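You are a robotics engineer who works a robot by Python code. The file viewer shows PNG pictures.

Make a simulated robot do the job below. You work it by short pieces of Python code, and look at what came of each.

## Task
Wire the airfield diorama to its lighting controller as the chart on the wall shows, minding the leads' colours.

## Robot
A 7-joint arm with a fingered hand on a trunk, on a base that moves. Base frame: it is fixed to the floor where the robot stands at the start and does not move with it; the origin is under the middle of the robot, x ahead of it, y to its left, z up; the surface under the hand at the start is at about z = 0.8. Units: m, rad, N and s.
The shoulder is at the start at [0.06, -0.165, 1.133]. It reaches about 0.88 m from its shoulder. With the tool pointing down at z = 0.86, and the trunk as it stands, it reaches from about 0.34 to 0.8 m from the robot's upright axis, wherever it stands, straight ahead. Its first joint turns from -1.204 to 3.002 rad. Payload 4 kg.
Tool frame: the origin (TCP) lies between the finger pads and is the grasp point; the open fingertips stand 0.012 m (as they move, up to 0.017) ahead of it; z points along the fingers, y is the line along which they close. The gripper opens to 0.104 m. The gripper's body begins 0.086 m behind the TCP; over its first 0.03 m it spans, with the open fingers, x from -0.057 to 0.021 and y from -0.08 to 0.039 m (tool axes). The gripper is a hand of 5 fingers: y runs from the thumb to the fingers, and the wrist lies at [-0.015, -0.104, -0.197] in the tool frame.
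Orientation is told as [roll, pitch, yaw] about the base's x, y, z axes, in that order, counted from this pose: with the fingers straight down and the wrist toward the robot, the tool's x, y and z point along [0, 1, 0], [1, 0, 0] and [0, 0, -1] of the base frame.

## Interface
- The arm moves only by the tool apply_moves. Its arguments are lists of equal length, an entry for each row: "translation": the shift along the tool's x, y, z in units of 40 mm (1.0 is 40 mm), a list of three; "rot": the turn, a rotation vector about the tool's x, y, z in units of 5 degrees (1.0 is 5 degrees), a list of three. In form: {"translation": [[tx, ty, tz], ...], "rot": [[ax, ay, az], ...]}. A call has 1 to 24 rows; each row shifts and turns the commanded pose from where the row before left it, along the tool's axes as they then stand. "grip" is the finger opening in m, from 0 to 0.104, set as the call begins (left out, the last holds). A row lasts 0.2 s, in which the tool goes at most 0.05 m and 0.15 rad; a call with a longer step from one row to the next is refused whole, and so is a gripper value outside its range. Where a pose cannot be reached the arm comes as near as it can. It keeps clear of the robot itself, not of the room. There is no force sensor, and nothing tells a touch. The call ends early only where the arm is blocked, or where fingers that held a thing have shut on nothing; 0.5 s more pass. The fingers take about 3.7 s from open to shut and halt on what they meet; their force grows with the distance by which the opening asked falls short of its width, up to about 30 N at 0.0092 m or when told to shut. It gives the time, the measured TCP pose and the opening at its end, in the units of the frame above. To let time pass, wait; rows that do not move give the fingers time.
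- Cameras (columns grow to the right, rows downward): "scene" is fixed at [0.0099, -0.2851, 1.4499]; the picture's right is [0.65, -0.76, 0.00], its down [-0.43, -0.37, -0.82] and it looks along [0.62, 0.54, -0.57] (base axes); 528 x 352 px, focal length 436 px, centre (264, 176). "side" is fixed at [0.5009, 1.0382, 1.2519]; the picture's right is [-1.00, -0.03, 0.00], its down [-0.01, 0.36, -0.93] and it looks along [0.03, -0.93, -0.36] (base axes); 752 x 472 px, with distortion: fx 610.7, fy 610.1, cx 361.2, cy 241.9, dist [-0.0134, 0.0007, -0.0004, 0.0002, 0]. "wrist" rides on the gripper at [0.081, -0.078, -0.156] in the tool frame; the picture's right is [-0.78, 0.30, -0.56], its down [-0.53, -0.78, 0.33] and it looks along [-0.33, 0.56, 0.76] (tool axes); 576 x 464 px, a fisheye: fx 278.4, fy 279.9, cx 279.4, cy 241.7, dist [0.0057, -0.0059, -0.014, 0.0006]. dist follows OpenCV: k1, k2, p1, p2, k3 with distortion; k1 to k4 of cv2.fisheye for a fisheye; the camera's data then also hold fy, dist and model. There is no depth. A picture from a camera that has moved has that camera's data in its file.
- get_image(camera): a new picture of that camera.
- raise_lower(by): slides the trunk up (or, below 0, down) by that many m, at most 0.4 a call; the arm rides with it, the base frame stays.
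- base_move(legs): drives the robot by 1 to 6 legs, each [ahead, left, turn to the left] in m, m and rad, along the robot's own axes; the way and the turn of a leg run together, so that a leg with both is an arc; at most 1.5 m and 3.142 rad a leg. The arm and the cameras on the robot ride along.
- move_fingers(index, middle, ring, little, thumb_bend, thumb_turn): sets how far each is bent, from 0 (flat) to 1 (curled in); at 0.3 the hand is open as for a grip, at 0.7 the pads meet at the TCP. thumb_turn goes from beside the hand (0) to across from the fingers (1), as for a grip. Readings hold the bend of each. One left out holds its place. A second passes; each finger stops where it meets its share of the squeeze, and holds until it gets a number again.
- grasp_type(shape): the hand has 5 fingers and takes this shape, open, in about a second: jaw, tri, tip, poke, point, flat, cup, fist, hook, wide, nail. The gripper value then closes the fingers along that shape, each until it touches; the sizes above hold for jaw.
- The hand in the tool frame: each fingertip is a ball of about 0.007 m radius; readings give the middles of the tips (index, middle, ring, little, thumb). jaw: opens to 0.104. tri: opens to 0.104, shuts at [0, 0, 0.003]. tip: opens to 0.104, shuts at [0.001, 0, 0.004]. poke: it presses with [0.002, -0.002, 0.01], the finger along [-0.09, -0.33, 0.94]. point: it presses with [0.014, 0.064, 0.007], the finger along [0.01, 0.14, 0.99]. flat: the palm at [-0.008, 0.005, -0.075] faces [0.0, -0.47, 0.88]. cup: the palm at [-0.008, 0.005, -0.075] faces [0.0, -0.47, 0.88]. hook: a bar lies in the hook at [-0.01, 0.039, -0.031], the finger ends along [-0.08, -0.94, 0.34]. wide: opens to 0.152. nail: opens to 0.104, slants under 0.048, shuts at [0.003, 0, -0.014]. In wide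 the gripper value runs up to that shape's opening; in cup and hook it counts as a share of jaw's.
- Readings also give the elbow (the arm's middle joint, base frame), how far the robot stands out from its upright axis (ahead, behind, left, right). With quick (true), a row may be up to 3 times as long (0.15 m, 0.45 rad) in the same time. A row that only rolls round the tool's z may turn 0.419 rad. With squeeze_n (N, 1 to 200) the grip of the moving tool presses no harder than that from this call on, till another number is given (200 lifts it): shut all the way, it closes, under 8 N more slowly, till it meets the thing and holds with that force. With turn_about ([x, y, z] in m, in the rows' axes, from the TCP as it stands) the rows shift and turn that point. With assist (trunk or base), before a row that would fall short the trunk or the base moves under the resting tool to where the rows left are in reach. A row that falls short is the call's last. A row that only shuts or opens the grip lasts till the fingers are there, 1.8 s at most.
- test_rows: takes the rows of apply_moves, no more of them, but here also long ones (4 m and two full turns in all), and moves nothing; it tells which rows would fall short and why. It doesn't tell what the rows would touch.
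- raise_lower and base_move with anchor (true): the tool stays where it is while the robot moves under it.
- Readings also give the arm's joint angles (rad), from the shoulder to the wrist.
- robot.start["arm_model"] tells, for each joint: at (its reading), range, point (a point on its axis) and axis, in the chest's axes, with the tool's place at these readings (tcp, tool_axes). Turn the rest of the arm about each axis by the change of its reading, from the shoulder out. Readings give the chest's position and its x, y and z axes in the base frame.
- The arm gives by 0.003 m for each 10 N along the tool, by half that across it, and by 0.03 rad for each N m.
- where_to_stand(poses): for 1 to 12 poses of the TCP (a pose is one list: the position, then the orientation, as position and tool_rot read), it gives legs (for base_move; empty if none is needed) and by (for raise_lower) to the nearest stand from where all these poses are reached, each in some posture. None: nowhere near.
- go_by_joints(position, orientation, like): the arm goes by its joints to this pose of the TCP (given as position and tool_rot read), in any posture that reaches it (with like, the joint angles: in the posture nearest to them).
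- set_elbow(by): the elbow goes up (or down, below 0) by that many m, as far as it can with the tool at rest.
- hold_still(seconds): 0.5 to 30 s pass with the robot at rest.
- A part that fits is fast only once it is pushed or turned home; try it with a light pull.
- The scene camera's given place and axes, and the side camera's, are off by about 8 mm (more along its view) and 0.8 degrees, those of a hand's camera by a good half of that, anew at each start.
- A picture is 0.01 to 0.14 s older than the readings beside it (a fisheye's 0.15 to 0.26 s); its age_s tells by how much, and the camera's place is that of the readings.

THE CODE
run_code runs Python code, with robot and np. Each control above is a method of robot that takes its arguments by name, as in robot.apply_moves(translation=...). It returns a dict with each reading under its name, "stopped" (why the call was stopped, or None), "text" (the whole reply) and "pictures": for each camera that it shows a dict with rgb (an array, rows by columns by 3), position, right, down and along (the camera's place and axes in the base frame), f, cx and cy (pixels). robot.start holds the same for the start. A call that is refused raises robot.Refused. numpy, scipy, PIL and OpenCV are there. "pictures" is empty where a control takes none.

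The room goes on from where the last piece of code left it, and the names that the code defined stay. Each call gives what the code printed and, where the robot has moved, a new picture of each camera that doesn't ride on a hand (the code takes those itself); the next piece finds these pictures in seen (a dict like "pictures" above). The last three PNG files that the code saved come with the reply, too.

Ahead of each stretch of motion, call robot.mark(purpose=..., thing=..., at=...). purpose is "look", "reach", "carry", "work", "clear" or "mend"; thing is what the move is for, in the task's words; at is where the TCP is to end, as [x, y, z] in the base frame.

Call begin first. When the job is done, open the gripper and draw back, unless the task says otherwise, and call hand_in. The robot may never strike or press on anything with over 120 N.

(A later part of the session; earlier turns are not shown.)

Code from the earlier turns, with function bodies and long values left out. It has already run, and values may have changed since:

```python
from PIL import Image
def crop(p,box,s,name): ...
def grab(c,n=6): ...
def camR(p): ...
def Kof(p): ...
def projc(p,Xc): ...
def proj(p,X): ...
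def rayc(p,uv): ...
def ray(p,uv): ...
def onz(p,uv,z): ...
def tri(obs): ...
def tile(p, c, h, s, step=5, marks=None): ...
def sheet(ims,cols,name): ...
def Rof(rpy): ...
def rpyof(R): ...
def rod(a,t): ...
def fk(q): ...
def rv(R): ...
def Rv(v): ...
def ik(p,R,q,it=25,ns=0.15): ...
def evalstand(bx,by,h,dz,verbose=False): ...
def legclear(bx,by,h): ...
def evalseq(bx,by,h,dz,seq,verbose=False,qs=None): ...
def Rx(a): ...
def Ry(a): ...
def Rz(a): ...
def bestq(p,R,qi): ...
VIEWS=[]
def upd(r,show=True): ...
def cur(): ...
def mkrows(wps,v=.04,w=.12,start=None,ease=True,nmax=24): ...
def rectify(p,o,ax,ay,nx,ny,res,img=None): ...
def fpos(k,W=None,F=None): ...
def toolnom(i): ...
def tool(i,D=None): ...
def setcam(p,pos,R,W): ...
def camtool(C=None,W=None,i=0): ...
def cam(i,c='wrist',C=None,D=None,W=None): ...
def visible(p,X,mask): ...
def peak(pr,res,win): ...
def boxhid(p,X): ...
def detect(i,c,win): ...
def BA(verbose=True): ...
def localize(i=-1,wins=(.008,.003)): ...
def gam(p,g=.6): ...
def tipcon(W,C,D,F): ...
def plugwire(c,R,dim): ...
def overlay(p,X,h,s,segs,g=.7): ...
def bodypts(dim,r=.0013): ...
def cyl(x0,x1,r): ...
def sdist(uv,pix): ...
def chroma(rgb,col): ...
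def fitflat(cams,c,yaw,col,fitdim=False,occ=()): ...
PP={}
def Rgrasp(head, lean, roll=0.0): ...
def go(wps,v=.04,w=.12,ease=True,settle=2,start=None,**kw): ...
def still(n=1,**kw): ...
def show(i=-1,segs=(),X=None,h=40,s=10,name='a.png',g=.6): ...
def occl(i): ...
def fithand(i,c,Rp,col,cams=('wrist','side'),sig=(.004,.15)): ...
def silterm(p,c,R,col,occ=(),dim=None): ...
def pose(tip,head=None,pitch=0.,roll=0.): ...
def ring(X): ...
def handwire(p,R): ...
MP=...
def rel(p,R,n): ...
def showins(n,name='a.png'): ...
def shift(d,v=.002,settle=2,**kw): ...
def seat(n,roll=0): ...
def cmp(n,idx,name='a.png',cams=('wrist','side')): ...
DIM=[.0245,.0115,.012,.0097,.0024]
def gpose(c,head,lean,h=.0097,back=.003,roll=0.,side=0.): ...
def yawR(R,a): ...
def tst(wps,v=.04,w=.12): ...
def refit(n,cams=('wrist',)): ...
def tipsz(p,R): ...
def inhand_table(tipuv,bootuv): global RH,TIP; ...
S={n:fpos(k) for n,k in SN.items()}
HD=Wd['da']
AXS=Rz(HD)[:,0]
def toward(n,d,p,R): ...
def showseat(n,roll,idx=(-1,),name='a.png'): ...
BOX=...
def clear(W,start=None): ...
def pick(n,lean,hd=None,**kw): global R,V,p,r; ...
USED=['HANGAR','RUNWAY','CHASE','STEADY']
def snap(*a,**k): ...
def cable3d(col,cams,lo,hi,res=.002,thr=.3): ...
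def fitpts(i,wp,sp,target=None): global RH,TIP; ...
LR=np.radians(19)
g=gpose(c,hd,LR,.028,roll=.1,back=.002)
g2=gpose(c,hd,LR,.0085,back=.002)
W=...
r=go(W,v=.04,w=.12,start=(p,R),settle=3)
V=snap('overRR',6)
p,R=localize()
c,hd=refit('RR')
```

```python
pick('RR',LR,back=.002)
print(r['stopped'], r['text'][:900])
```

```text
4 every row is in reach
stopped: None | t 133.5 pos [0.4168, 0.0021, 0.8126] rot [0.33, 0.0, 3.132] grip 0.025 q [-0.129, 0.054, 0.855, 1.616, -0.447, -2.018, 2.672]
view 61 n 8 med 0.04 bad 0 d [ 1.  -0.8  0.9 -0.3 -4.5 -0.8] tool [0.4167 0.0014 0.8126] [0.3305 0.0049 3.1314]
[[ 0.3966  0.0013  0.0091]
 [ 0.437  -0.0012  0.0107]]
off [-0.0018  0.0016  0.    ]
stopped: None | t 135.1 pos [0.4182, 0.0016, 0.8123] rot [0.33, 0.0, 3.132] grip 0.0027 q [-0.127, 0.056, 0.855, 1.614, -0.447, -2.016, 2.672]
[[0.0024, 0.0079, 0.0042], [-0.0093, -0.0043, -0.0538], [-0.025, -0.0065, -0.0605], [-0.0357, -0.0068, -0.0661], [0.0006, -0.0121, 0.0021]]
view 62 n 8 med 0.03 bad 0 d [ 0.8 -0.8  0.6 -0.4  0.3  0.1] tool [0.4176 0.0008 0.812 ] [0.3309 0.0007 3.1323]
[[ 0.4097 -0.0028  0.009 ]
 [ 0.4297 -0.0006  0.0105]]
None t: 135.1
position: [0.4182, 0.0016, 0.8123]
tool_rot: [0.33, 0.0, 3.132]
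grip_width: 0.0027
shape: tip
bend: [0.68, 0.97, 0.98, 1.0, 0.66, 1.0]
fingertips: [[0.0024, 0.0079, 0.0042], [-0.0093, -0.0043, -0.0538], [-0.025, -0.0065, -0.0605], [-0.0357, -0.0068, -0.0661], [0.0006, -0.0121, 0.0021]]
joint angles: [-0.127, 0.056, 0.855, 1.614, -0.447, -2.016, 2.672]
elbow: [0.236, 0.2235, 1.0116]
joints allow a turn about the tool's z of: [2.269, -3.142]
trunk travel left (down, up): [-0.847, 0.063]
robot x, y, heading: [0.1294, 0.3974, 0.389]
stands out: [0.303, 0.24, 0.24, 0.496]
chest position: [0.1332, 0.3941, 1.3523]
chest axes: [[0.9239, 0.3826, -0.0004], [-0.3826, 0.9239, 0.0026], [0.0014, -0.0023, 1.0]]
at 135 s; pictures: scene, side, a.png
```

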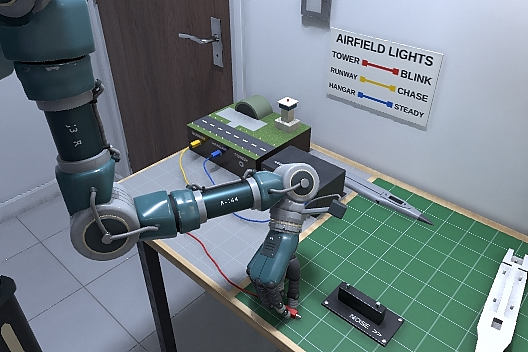

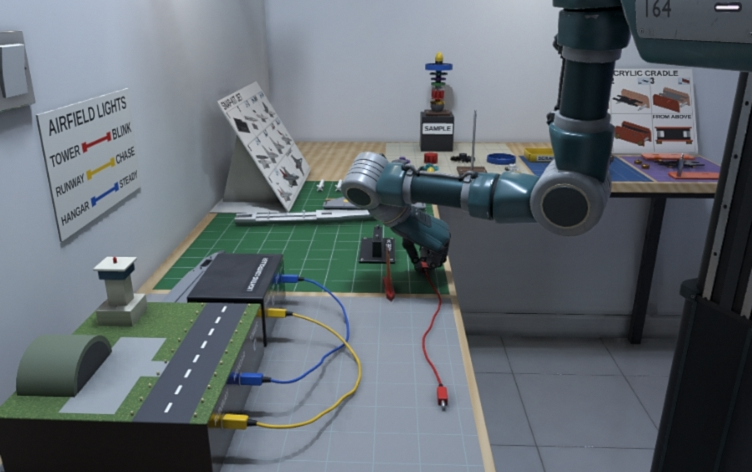

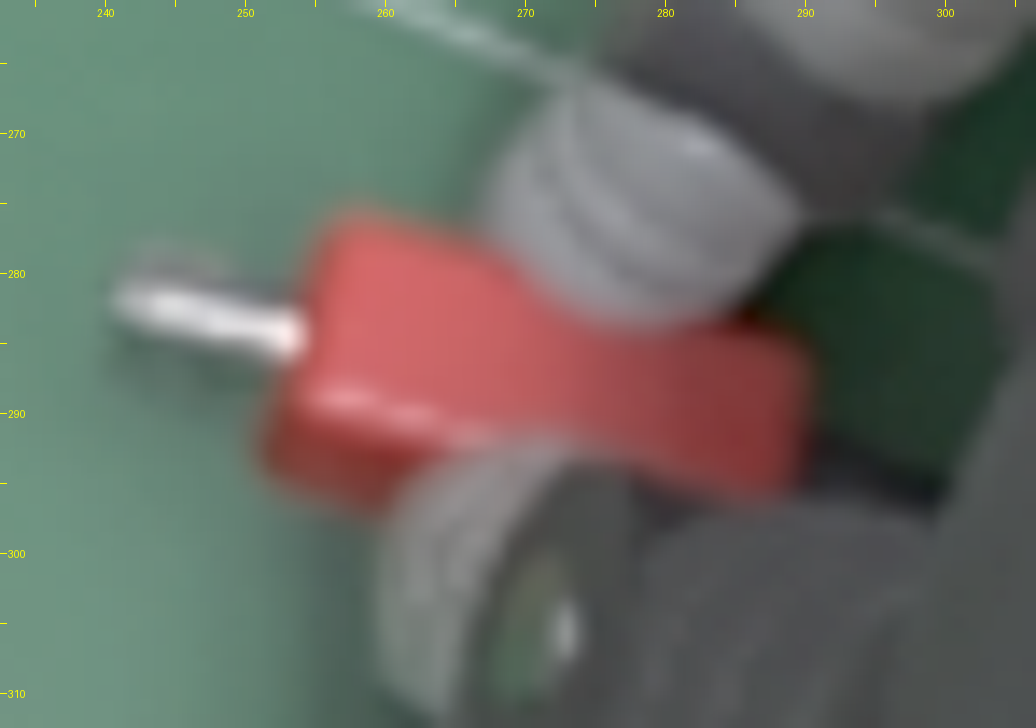

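```python
print(DIM, MP)
G=[]
for i,V_ in enumerate(VIEWS):
    nm=V_.get('name')
    if nm and 'grip' in nm:
        G.append(i); rr=V_.get('r',{}); print(i,nm,list(V_.keys()) if i==len(VIEWS)-1 else '', rr.get('grip_width'), np.array(rr.get('fingertips',[[0]*3]*5))[[0,4]].tolist())
sheet([tile(gam(cam(i),.6),(270,287),(37,26),7) for i in G],3,'a.png')
print([(i,v.get('name')) for i,v in enumerate(VIEWS)])
```

```text
[0.0245, 0.0115, 0.012, 0.0097, 0.0024] {'tip': (0.022, 0, 0), 'boot': (-0.0217, 0, 0), 'fr': (0.012, -0.005, 0.0053), 'rr': (-0.012, -0.005, 0.0053), 'flb': (0.012, 0.005, -0.0053), 'mid': (0.0145, 0, 0), 'mouth': (0.0175, 0, 0), 'rear': (-0.014, 0, 0)}
10 gripYL  0.0038 [[0.0019, 0.006, 0.0036], [0.0008, -0.0141, 0.0031]]
23 gripYR  0.0031 [[0.0009, 0.0093, 0.0045], [-0.0014, -0.0116, 0.0038]]
34 gripBR  0.0018 [[0.0017, 0.0073, 0.0045], [0.0005, -0.0113, 0.0029]]
43 gripBL  0.0035 [[0.0012, 0.0083, 0.0037], [0.0018, -0.0123, 0.0036]]
51 gripBL2  0.0015 [[0.0011, 0.007, 0.0042], [0.0011, -0.0141, 0.0036]]
62 gripRR ['wrist', 'side', 'scene', 'r', 'name', 'used', 'tn'] 0.0027 [[0.0024, 0.0079, 0.0042], [0.0006, -0.0121, 0.0021]]
[(0, 'start'), (1, 'raised'), (2, 'in'), (3, 'half'), (4, 'stand'), (5, 'preYL'), (6, 'preYL2'), (7, 'preYL3'), (8, 'overYL'), (9, 'atYL'), (10, 'gripYL'), (11, 'liftYL'), (12, 'preRUN'), (13, 'nearRUN'), (14, 'nearRUN2'), (15, 'nearRUN3'), (16, 'halfRUN'), (17, 'inRUN'), (18, 'inRUN2'), (19, 'pullRUN'), (20, 'relRUN'), (21, 'overYR'), (22, 'atYR'), (23, 'gripYR'), (24, 'preCHASE'), (25, 'nearCHASE'), (26, 'mouthCHASE'), (27, 'halfCHASE'), (28, 'inCHASE'), (29, 'inCHASE2'), (30, 'pullCHASE'), (31, 'relCHASE'), (32, 'overBR'), (33, 'atBR'), (34, 'gripBR'), (35, 'preSTEADY'), (36, 'mouthSTEADY'), (37, 'halfSTEADY'), (38, 'inSTEADY'),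 (39, 'pullSTEADY'), (40, 'relSTEADY'), (41, 'overBL'), (42, 'atBL'), (43, 'gripBL'), (44, 'preHANGAR'), (45, 'mouthHANGAR'), (46, 'mouthHANGAR2'), (47, 'halfHANGAR'), (48, 'backHANGAR'), (49, 'overBL2'), (50, 'atBL2'), (51, 'gripBL2'), (52, 'preHANGAR'), (53, 'mouthHANGAR'), (54, 'mouthHANGAR2'), (55, 'halfHANGAR'), (56, 'inHANGAR'), (57, 'inHANGAR2'), (58, 'pullHANGAR'), (59, 'relHANGAR'), (60, 'overRR'), (61, 'atRR'), (62, 'gripRR')]
at 135 s; pictures: a.png
```

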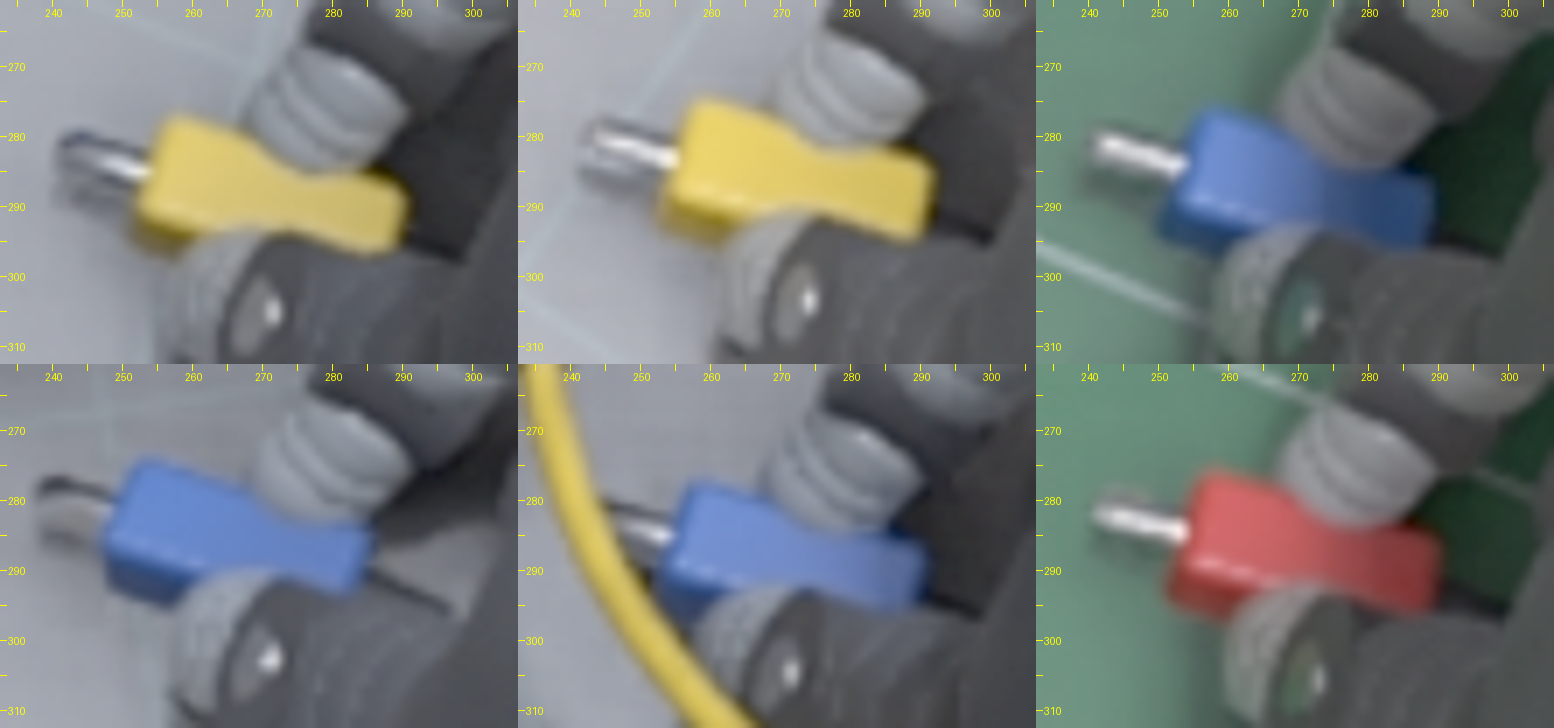

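```python
X,h0=inhand_table((241.8,281.8),(299.5,297))
print(X,h0,{k:(np.round(v[0],3).tolist(),np.round(v[1],3).tolist()) for k,v in BOX.items()})
def cpose(c,head,roll,pitch=0.): return pose(np.array(c)+Rz(head)@[.022,0,0],head,pitch,roll)
c0=X-Rz(h0)@[.022,0,0];print(c0)
ROLL=.25
W=[cpose(c0+[0,.006,.04],h0+.03,.12),cpose([.436,.065,.9],-1.2,.25),cpose([.505,.15,.905],-.68,.28),cpose([.585,.208,.878],-.18,ROLL),pose(S['BLINK']-.022*AXS+[0,0,.005],HD-.02,0,ROLL),pose(S['BLINK']-.007*AXS,HD-.02,0,ROLL)]
clear(W,(p,R));tst(W,v=.025,w=.11)
```

```text
len 0.043592994867971586 head -1.4322232516375868 [ 0.0209 -0.0047  0.0138] [ 0.9354 -0.1473  0.3215]
[ 0.4221 -0.0235  0.8057] -1.4322232516375868 {'dio': ([0.666, 0.3, 0.7], [0.88, 0.56, 0.88]), 'ctl': ([0.66, 0.115, 0.7], [0.775, 0.285, 0.88]), 'fin': ([0.481, 0.043, 0.7], [0.497, 0.085, 0.869]), 'fin2': ([0.479, 0.085, 0.7], [0.495, 0.105, 0.85]), 'fin3': ([0.476, 0.105, 0.7], [0.492, 0.133, 0.83]), 'nose': ([0.485, -0.14, 0.7], [0.525, -0.04, 0.85]), 'ychase': ([0.57, 0.25, 0.83], [0.665, 0.272, 0.853]), 'yrun': ([0.63, 0.502, 0.838], [0.668, 0.517, 0.853])}
[ 0.4191 -0.0017  0.8057]
{'dio': 0.056, 'ctl': 0.02, 'fin': 0.023, 'fin2': 0.045, 'fin3': 0.065, 'nose': 0.049, 'ychase': 0.012, 'yrun': 0.236}
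18 every row is in reach
at 135 s; pictures: scene, side
```

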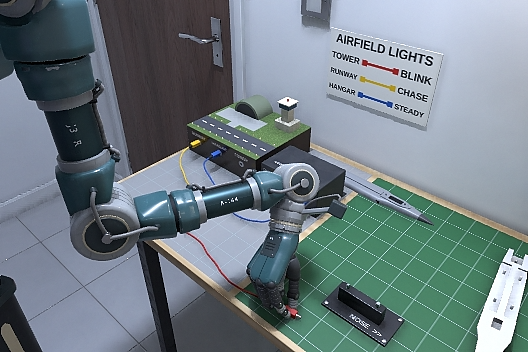

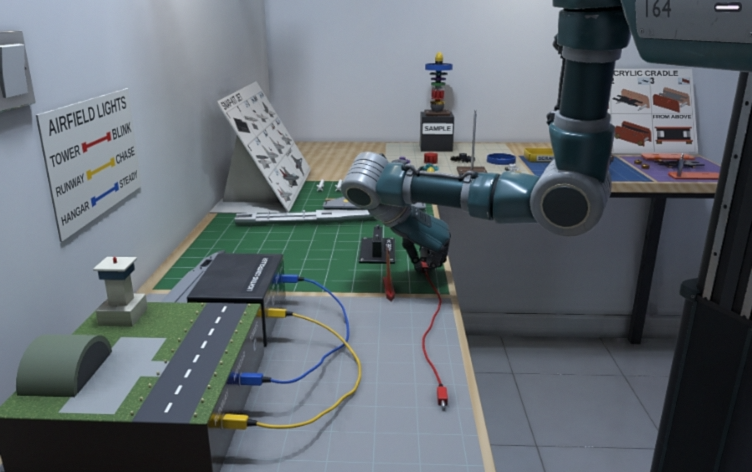

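```python
robot.mark(purpose='carry',thing='red lead, right plug to BLINK socket',at=[float(v) for v in W[-1][0]])
r=go(W,v=.025,w=.11,start=(p,R),settle=2)
USED.append('BLINK')
V=snap('preBLINK',6);p,R=localize();print(rel(p,R,'BLINK'),r['fingertips'])
showins('BLINK')
```

```text
stopped: None | t 139.5 pos [0.6313, 0.2204, 0.8499] rot [0.294, 0.25, -1.763] grip 0.0047 q [-0.103, 0.215, 0.127, 1.82, -0.251, -1.712, 2.142]
view 63 n 47 med 0.14 bad 1 d [-0.9 -0.2  0.9  0.3 -0.1  0.5] tool [0.6301 0.2199 0.8498] [ 0.2936  0.2514 -1.7629]
[-7.6  2.7 -0.5] [[0.0008, 0.0098, 0.0055], [-0.0073, -0.002, -0.0605], [-0.025, -0.0039, -0.0663], [-0.037, -0.0044, -0.071], [0.0015, -0.0125, 0.0024]]
at 140 s; pictures: scene, side, a.png
```

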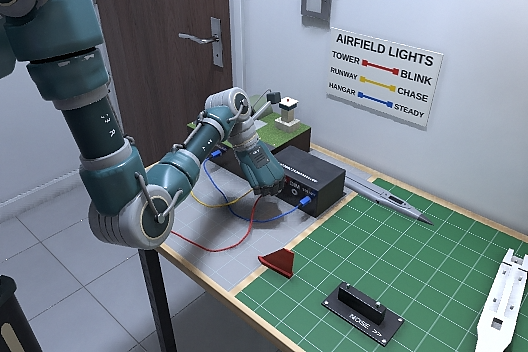

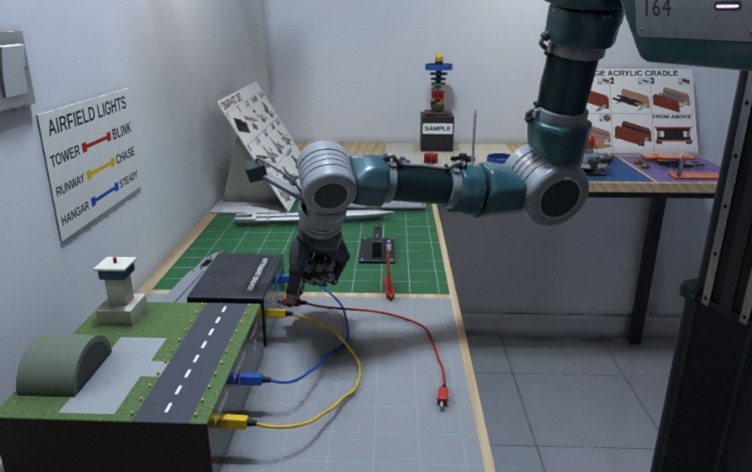

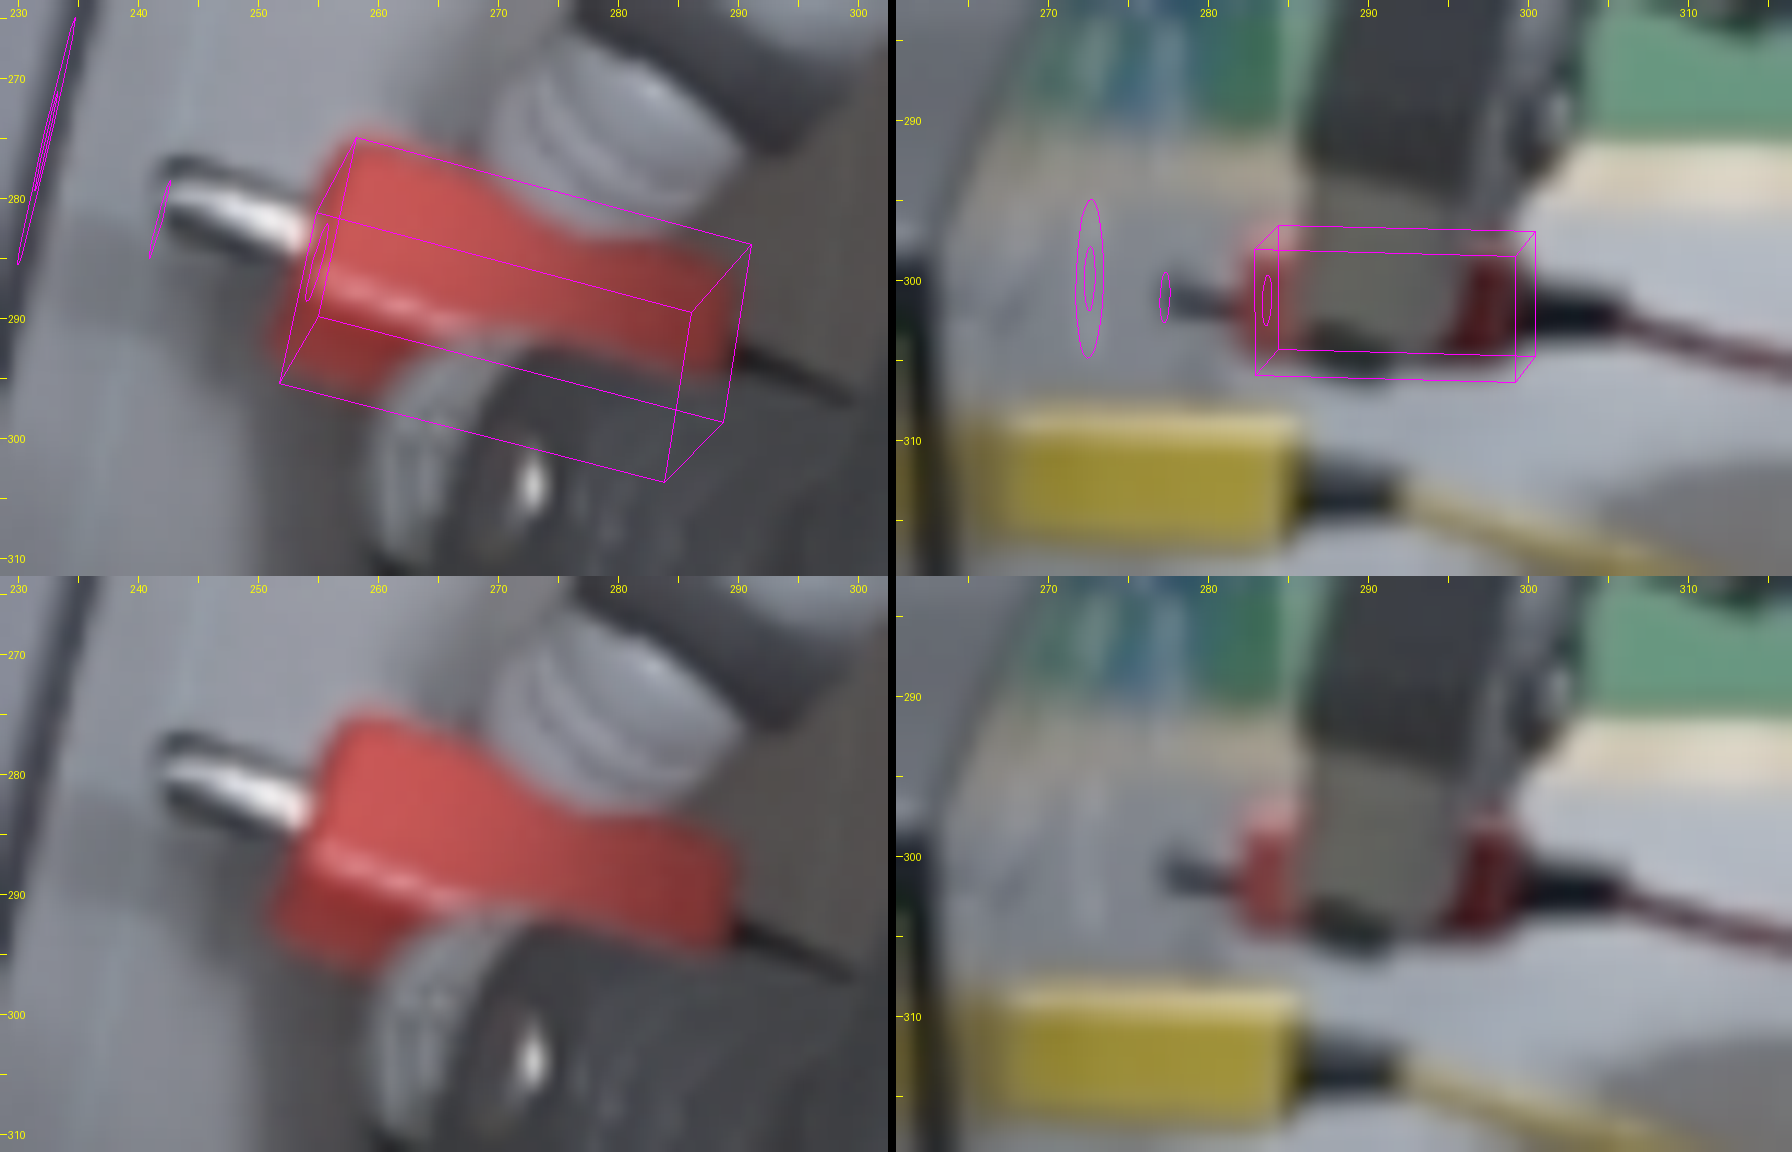

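```python
tip,e=fitpts(-1,dict(tip=(241.9,279.7),fr=(257.6,275.0),rr=(289.8,285.3),flb=(251.3,293.6)),dict(tip=(277.0,300.9),boot=(306.0,302.0)),'BLINK')
showins('BLINK')
Image.fromarray(gam(cam(-1),.7) if not isinstance(gam(cam(-1),.7),dict) else gam(cam(-1),.7)['rgb']).crop((140,140,380,420)).resize((960,1120),Image.BICUBIC).save('b.png')
```

```text
res [-0.4  0.1  0.5 -0.1 -0.1  0.   0.2 -0.2  0.1  0.  -0.4  0. ] 
tip [0.6554 0.2201 0.8437] rpy [ 0.3846  0.0137 -0.0993] TIP [ 0.0216 -0.0034  0.0141] axis [ 0.9425 -0.0863  0.3229]
tip - socket (along,left,up) mm [-7.1  1.3 -0.9]
at 140 s; pictures: a.png, b.png
```

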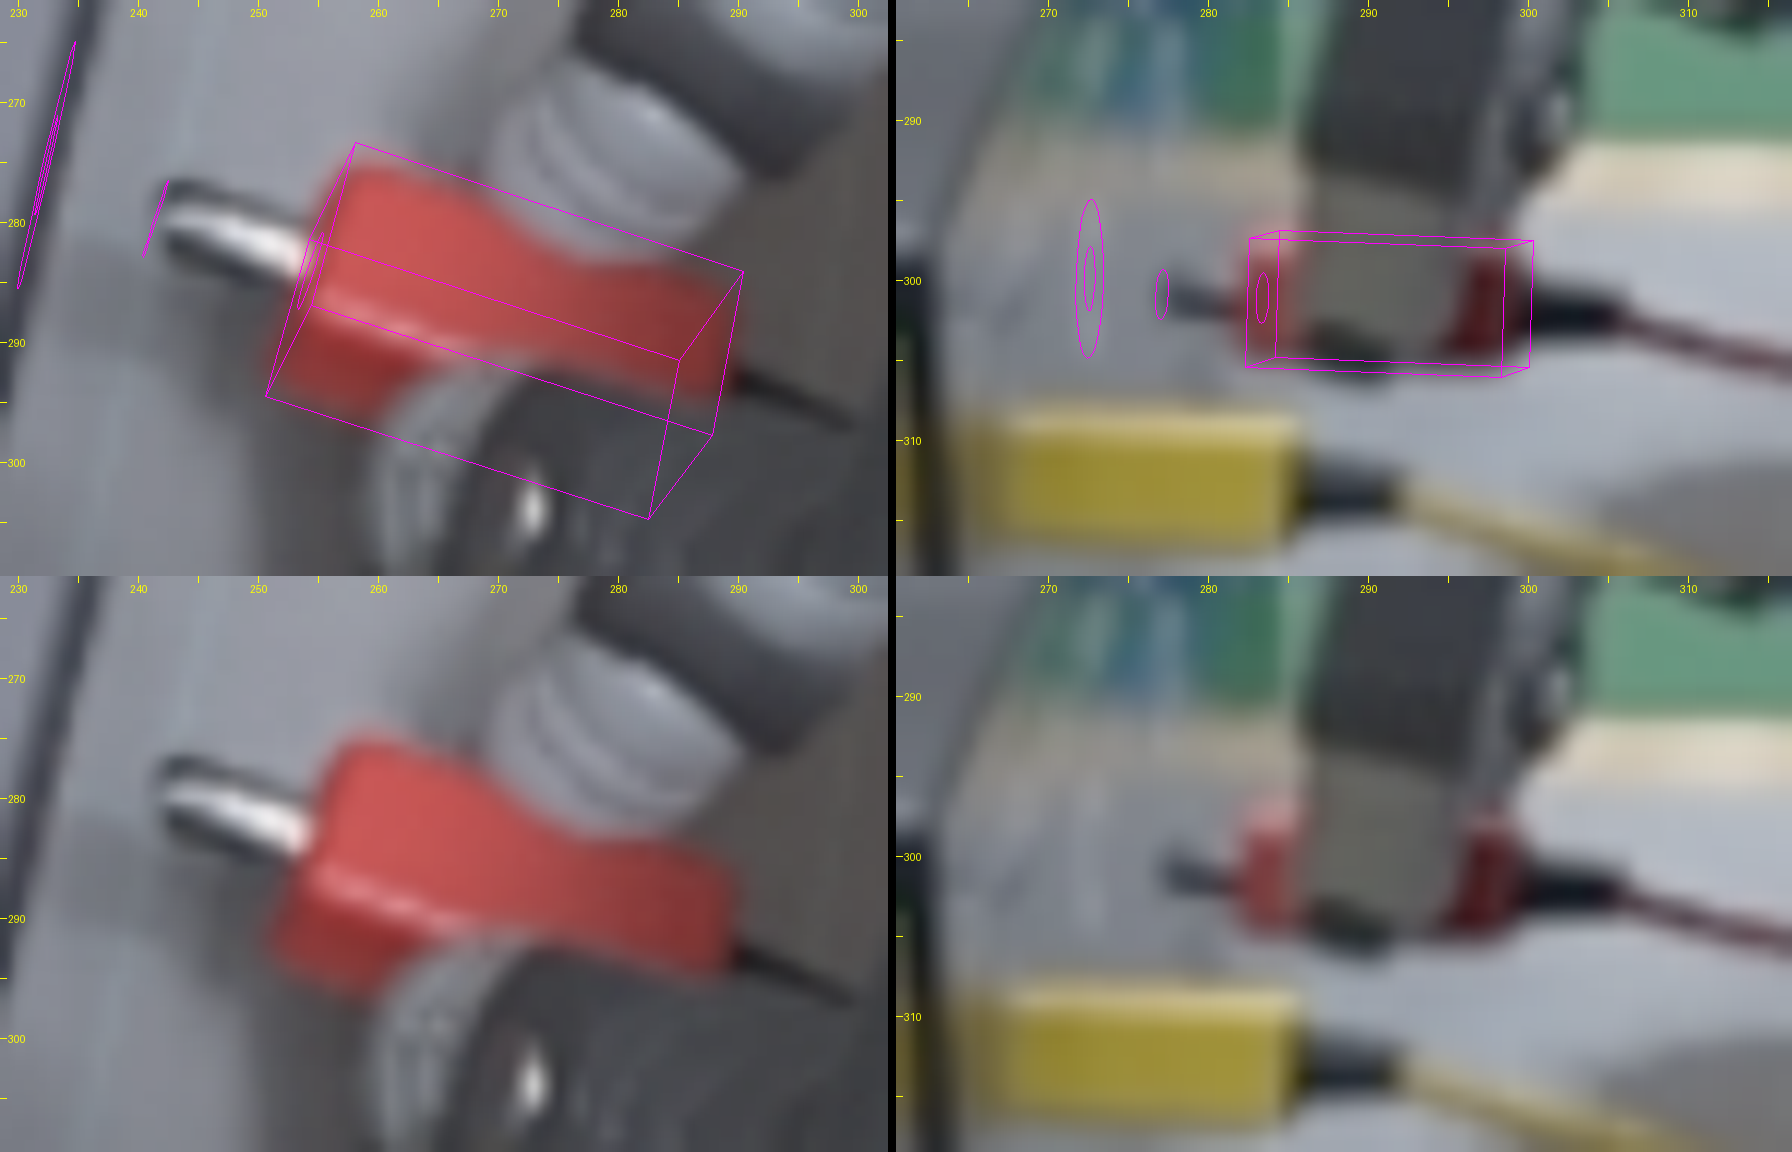

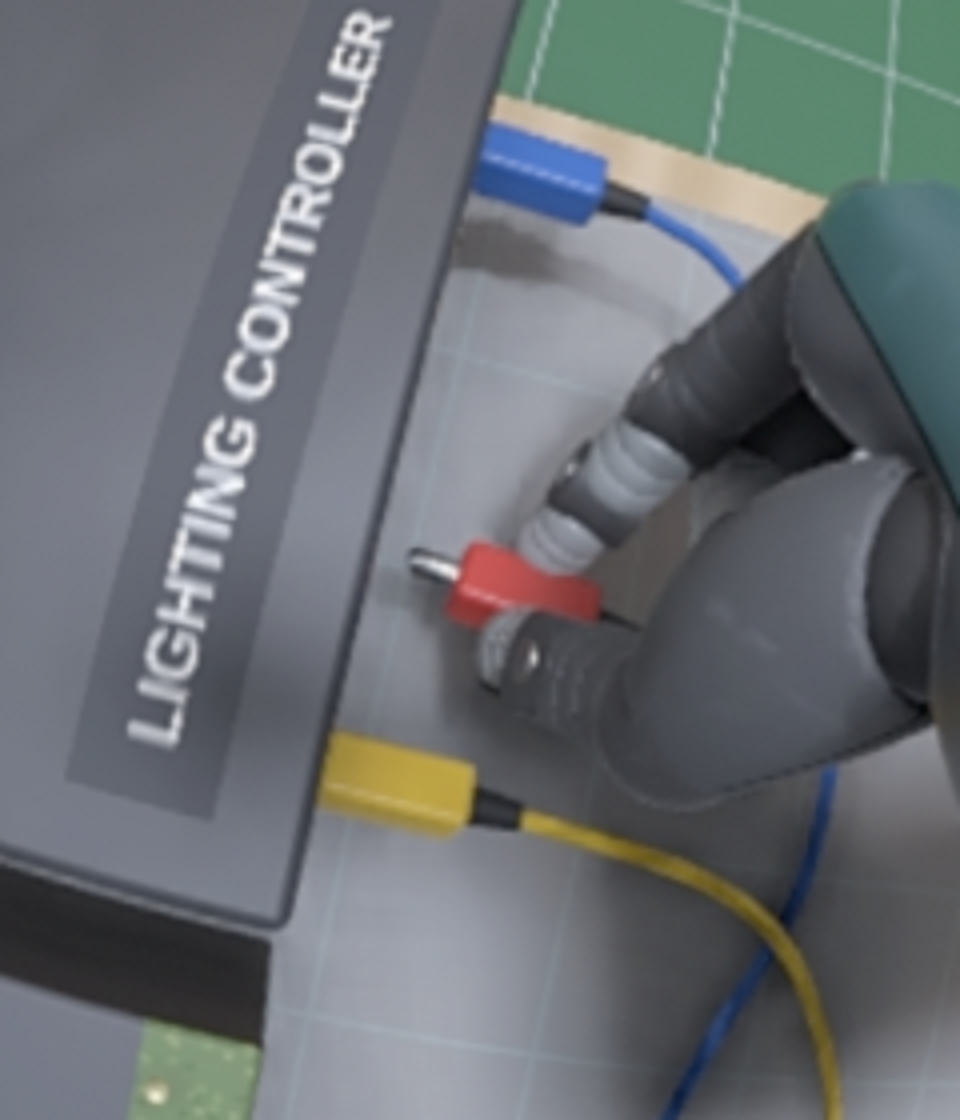

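```python
n='BLINK'
g=pose(S[n]-.0025*AXS+[0,-.0003,0],HD-.04,0,e[0])
r=go([g],v=.003,w=.03,ease=False,start=(p,R),settle=2)
V=snap('mouthBLINK',6);p,R=localize();print(rel(p,R,n))
showins(n)
```

```text
stopped: None | t 140.6 pos [0.634, 0.2164, 0.8511] rot [0.307, 0.254, -1.724] grip 0.0051 q [-0.113, 0.229, 0.131, 1.822, -0.237, -1.681, 2.119]
view 64 n 47 med 0.13 bad 1 d [ 0.7  0.4 -1.1 -4.7 -1.7  4.9] tool [0.6341 0.2168 0.8492] [ 0.3078  0.2491 -1.7195]
[-3.  -0.7 -1.1]
at 141 s; pictures: scene, side, a.png
```

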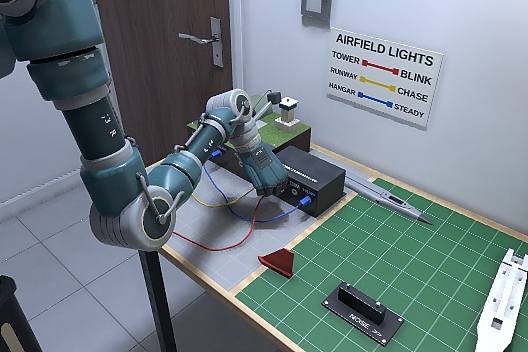

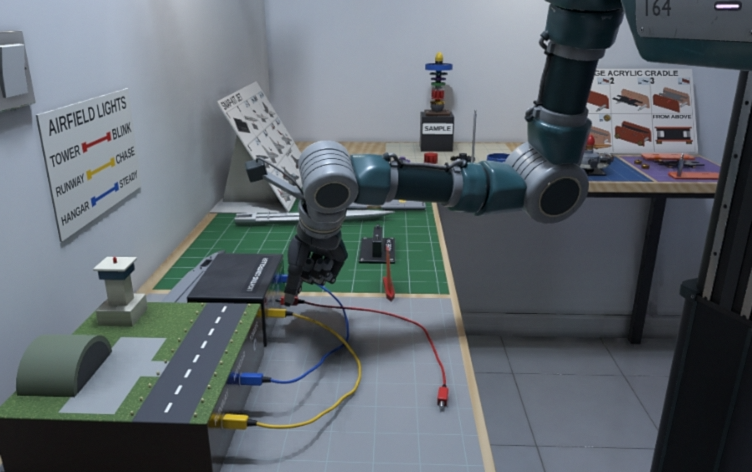

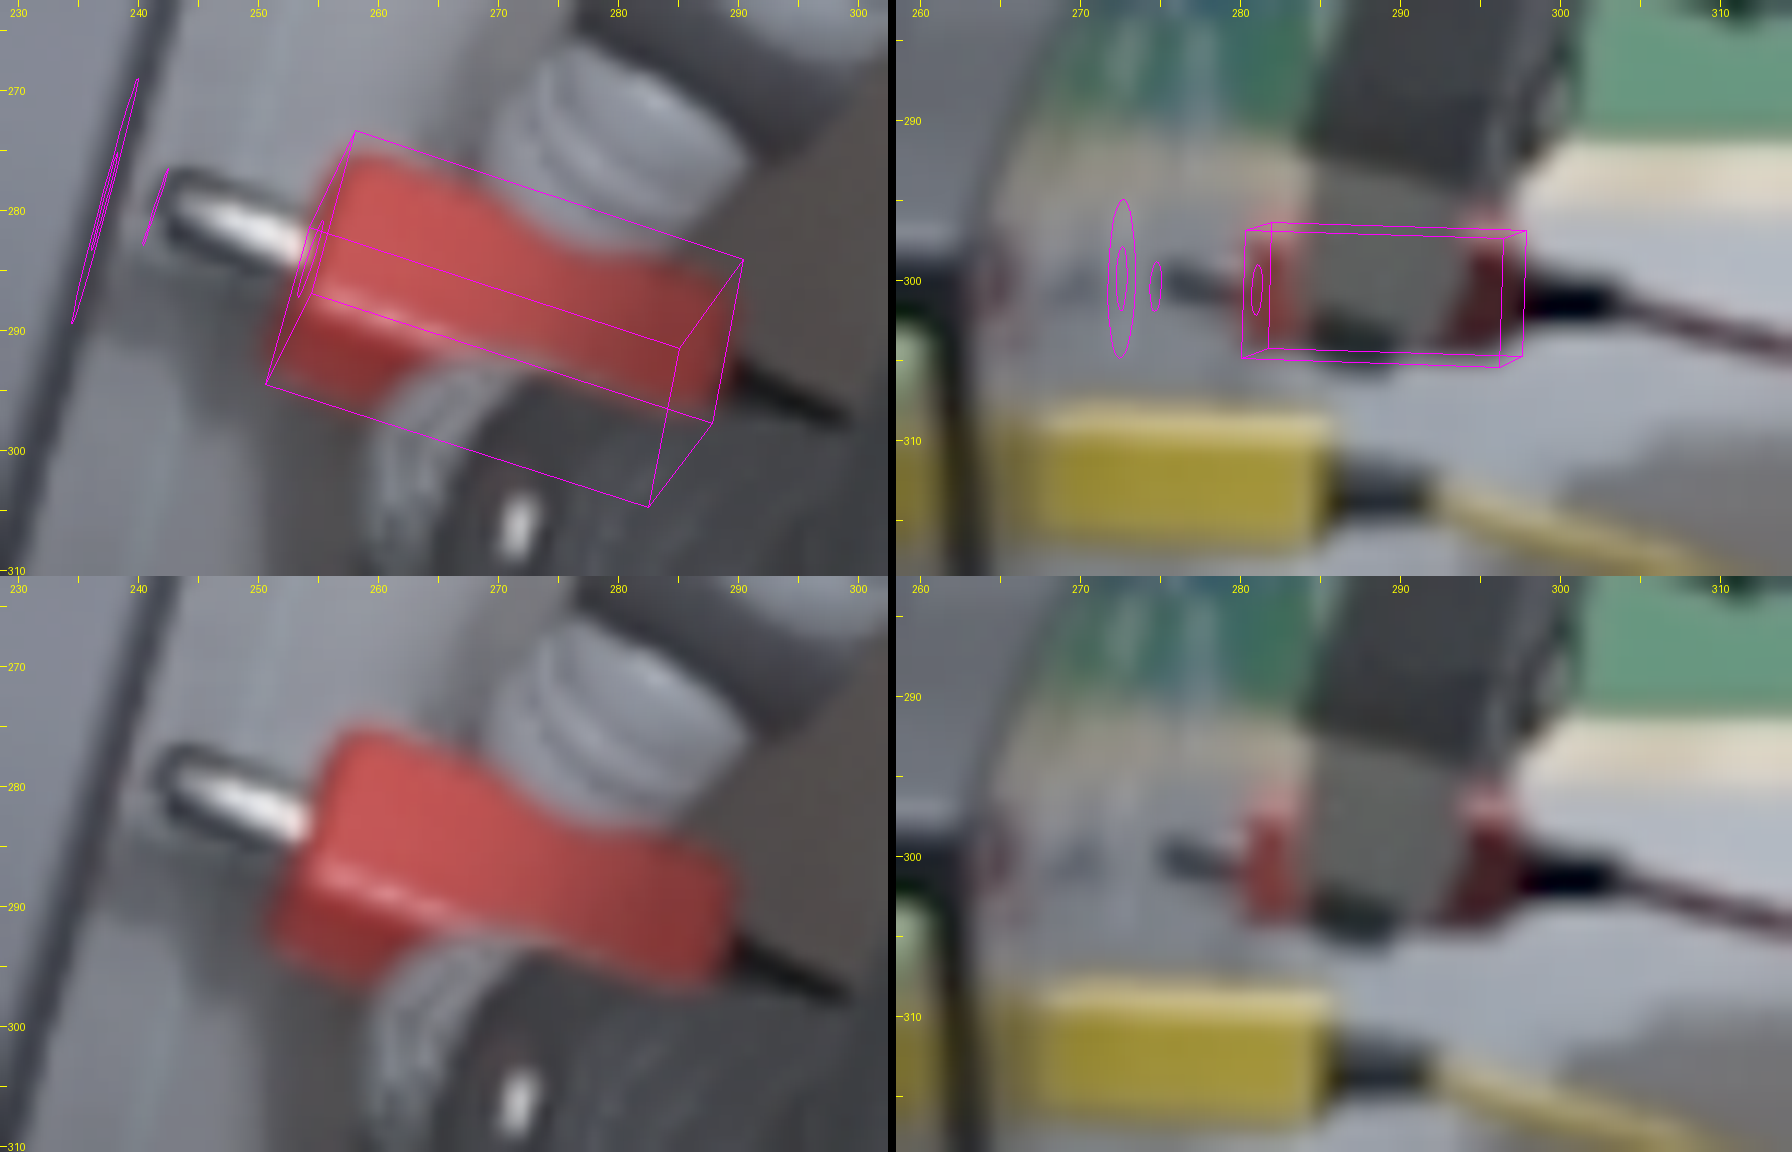

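```python
tip,e=fitpts(-1,dict(tip=(241.8,279.7),fr=(257.6,275.0),rr=(289.8,285.6),flb=(251.3,293.6)),dict(tip=(274.8,300.0),boot=(303.8,301.3)),'BLINK')
print(r['fingertips'])
T=[]
for i,nn in((26,'CHASE'),(36,'STEADY'),(64,'BLINK')):
    X=S[nn]-.004*AXS
    T+=[overlay(cam(i),X,(18,12),24,ring(S[nn])+[(S[nn],S[nn]-.02*AXS)],.7),overlay(cam(i,'side'),X,(12,8),36,ring(S[nn])+[(S[nn],S[nn]-.02*AXS)],.7)]
sheet(T,2,'a.png')
```

```text
res [-0.3  0.1  0.6 -0.1 -0.1 -0.   0.1 -0.1 -0.1  0.  -0.5  0. ] 
tip [0.6594 0.2181 0.8442] rpy [ 0.3895 -0.0115 -0.0631] TIP [ 0.0218 -0.0036  0.0134] axis [ 0.9464 -0.0857  0.3113]
tip - socket (along,left,up) mm [-3.  -0.6 -0.4]
[[0.0002, 0.0078, 0.004], [-0.0073, -0.002, -0.0605], [-0.025, -0.0039, -0.0663], [-0.037, -0.0044, -0.071], [-0.0004, -0.0122, 0.0034]]
at 141 s; pictures: a.png
```

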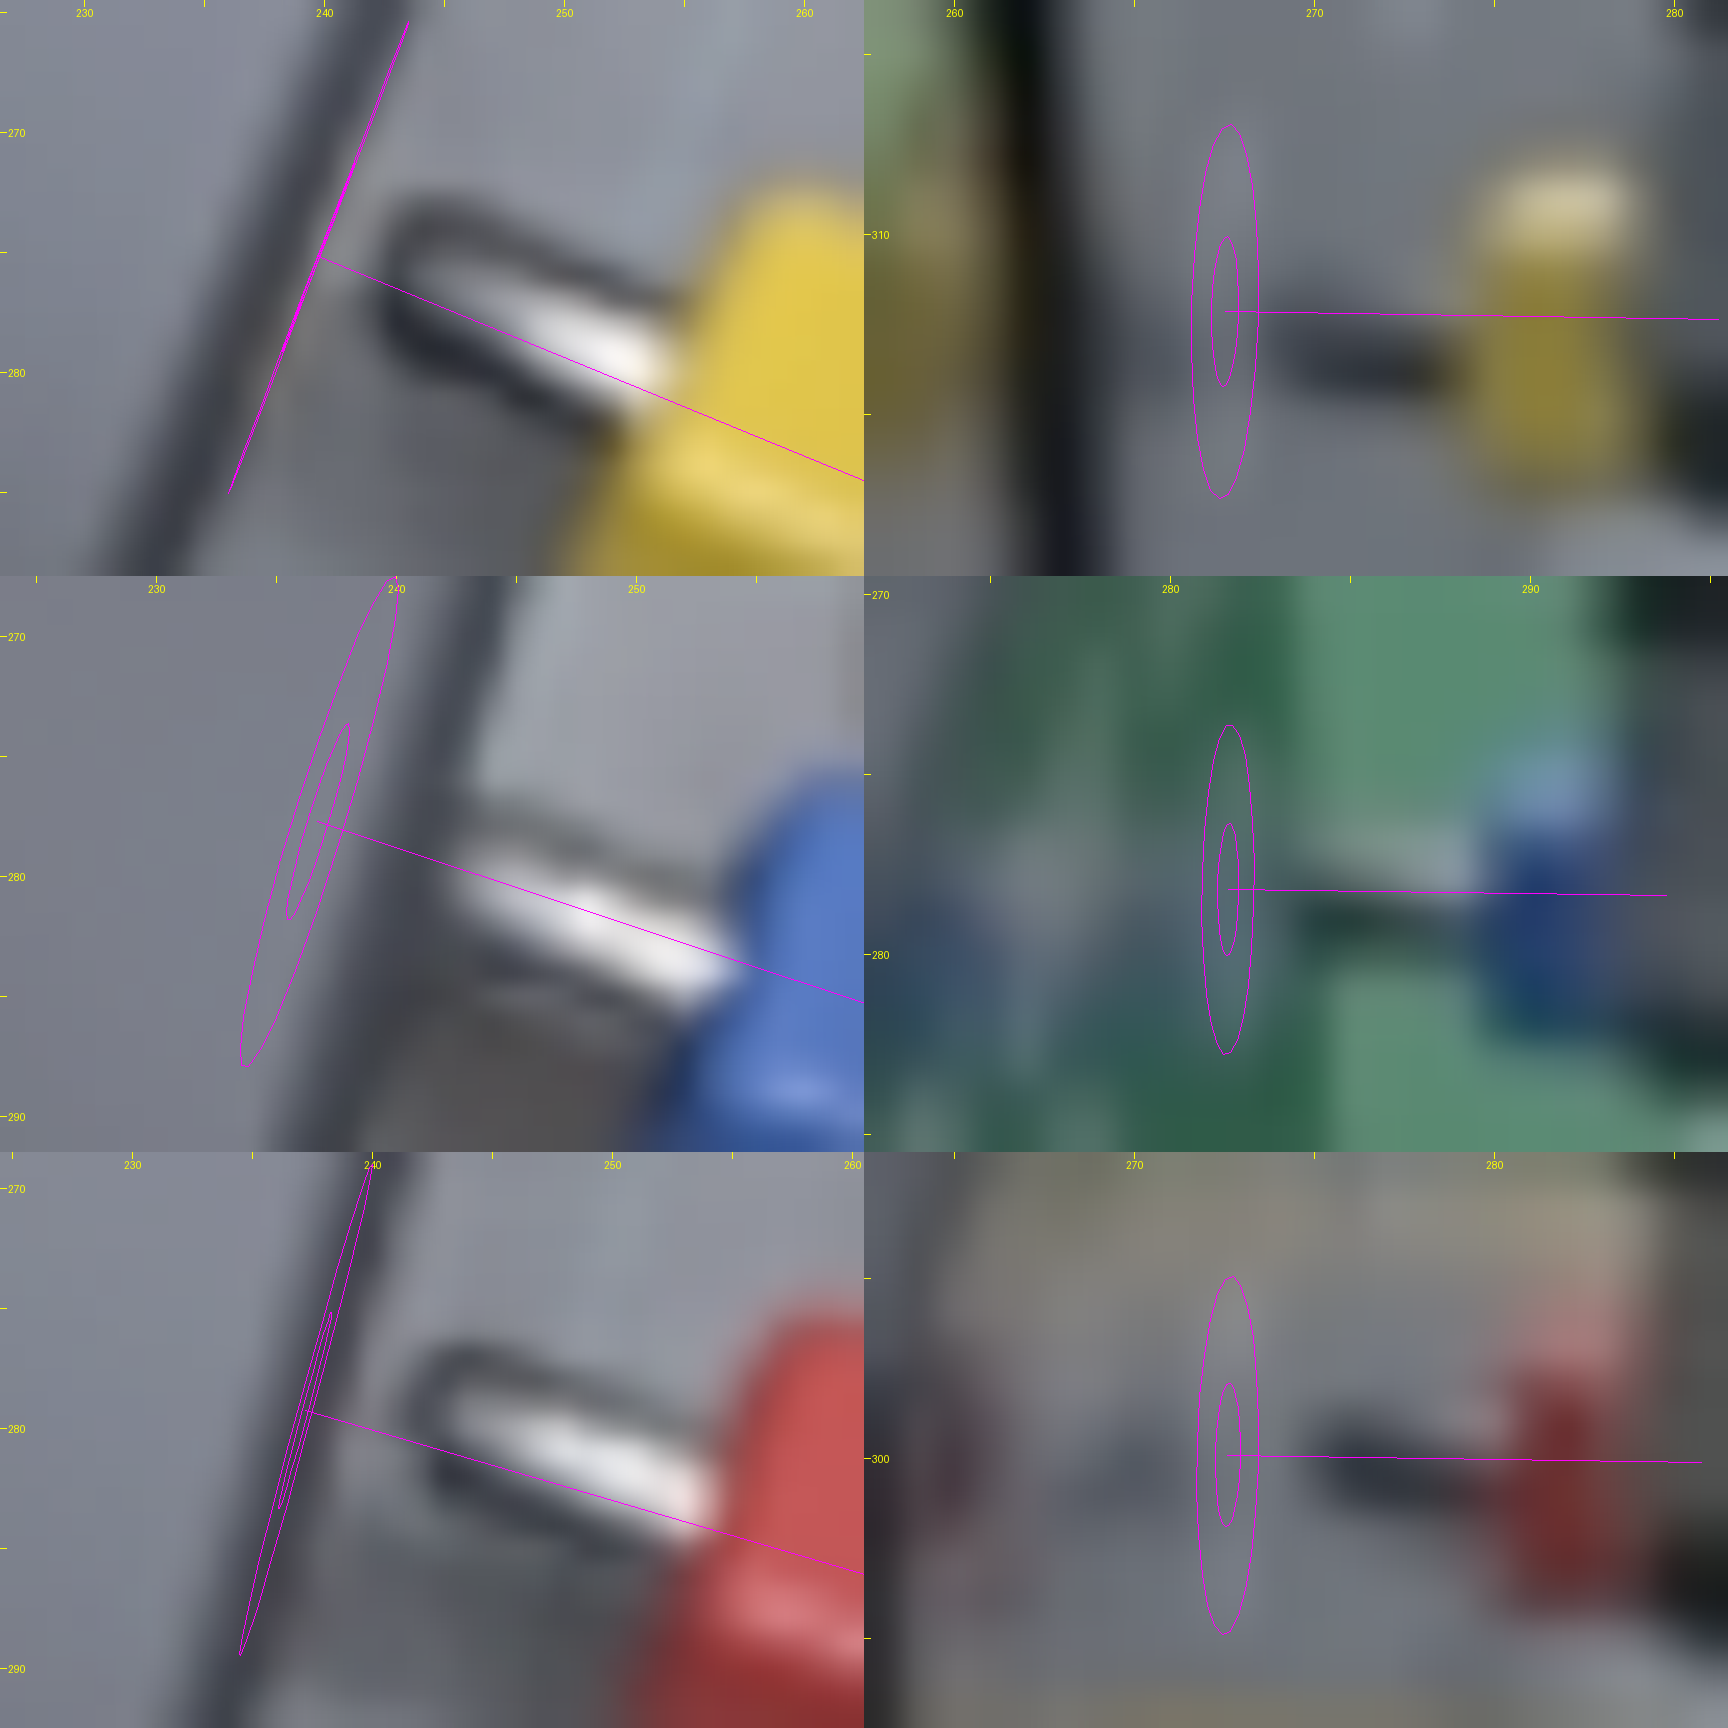

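```python
g1=toward(n,-.001,p,R);g2=toward(n,.004,p,R)
b=np.array([0,-.0001,-.0003])
robot.mark(purpose='work',thing='red lead, right plug into BLINK socket',at=[float(v) for v in toward(n,.010,p,R)[0]])
r=go([(g1[0]+b,R),(g2[0]+b,R)],v=.002,ease=False,start=(p,R),settle=2)
V=snap('halfBLINK',6);p,R=localize();print(rel(p,R,n),r['fingertips'])
showins(n)
```

```text
stopped: None | t 142.3 pos [0.6402, 0.2164, 0.8494] rot [0.303, 0.253, -1.725] grip 0.0029 q [-0.093, 0.232, 0.131, 1.801, -0.236, -1.681, 2.114]
view 65 n 46 med 0.11 bad 2 d [-0.  -0.3  0.5 -1.   1.3 -0.1] tool [0.64   0.2165 0.8496] [ 0.3029  0.2523 -1.7256]
[ 2.9 -0.9 -0.1] [[0.0004, 0.0091, 0.005], [-0.0078, -0.0016, -0.0592], [-0.0252, -0.0036, -0.0656], [-0.037, -0.0044, -0.071], [-0.0013, -0.0107, 0.0016]]
at 142 s; pictures: scene, side, a.png
```

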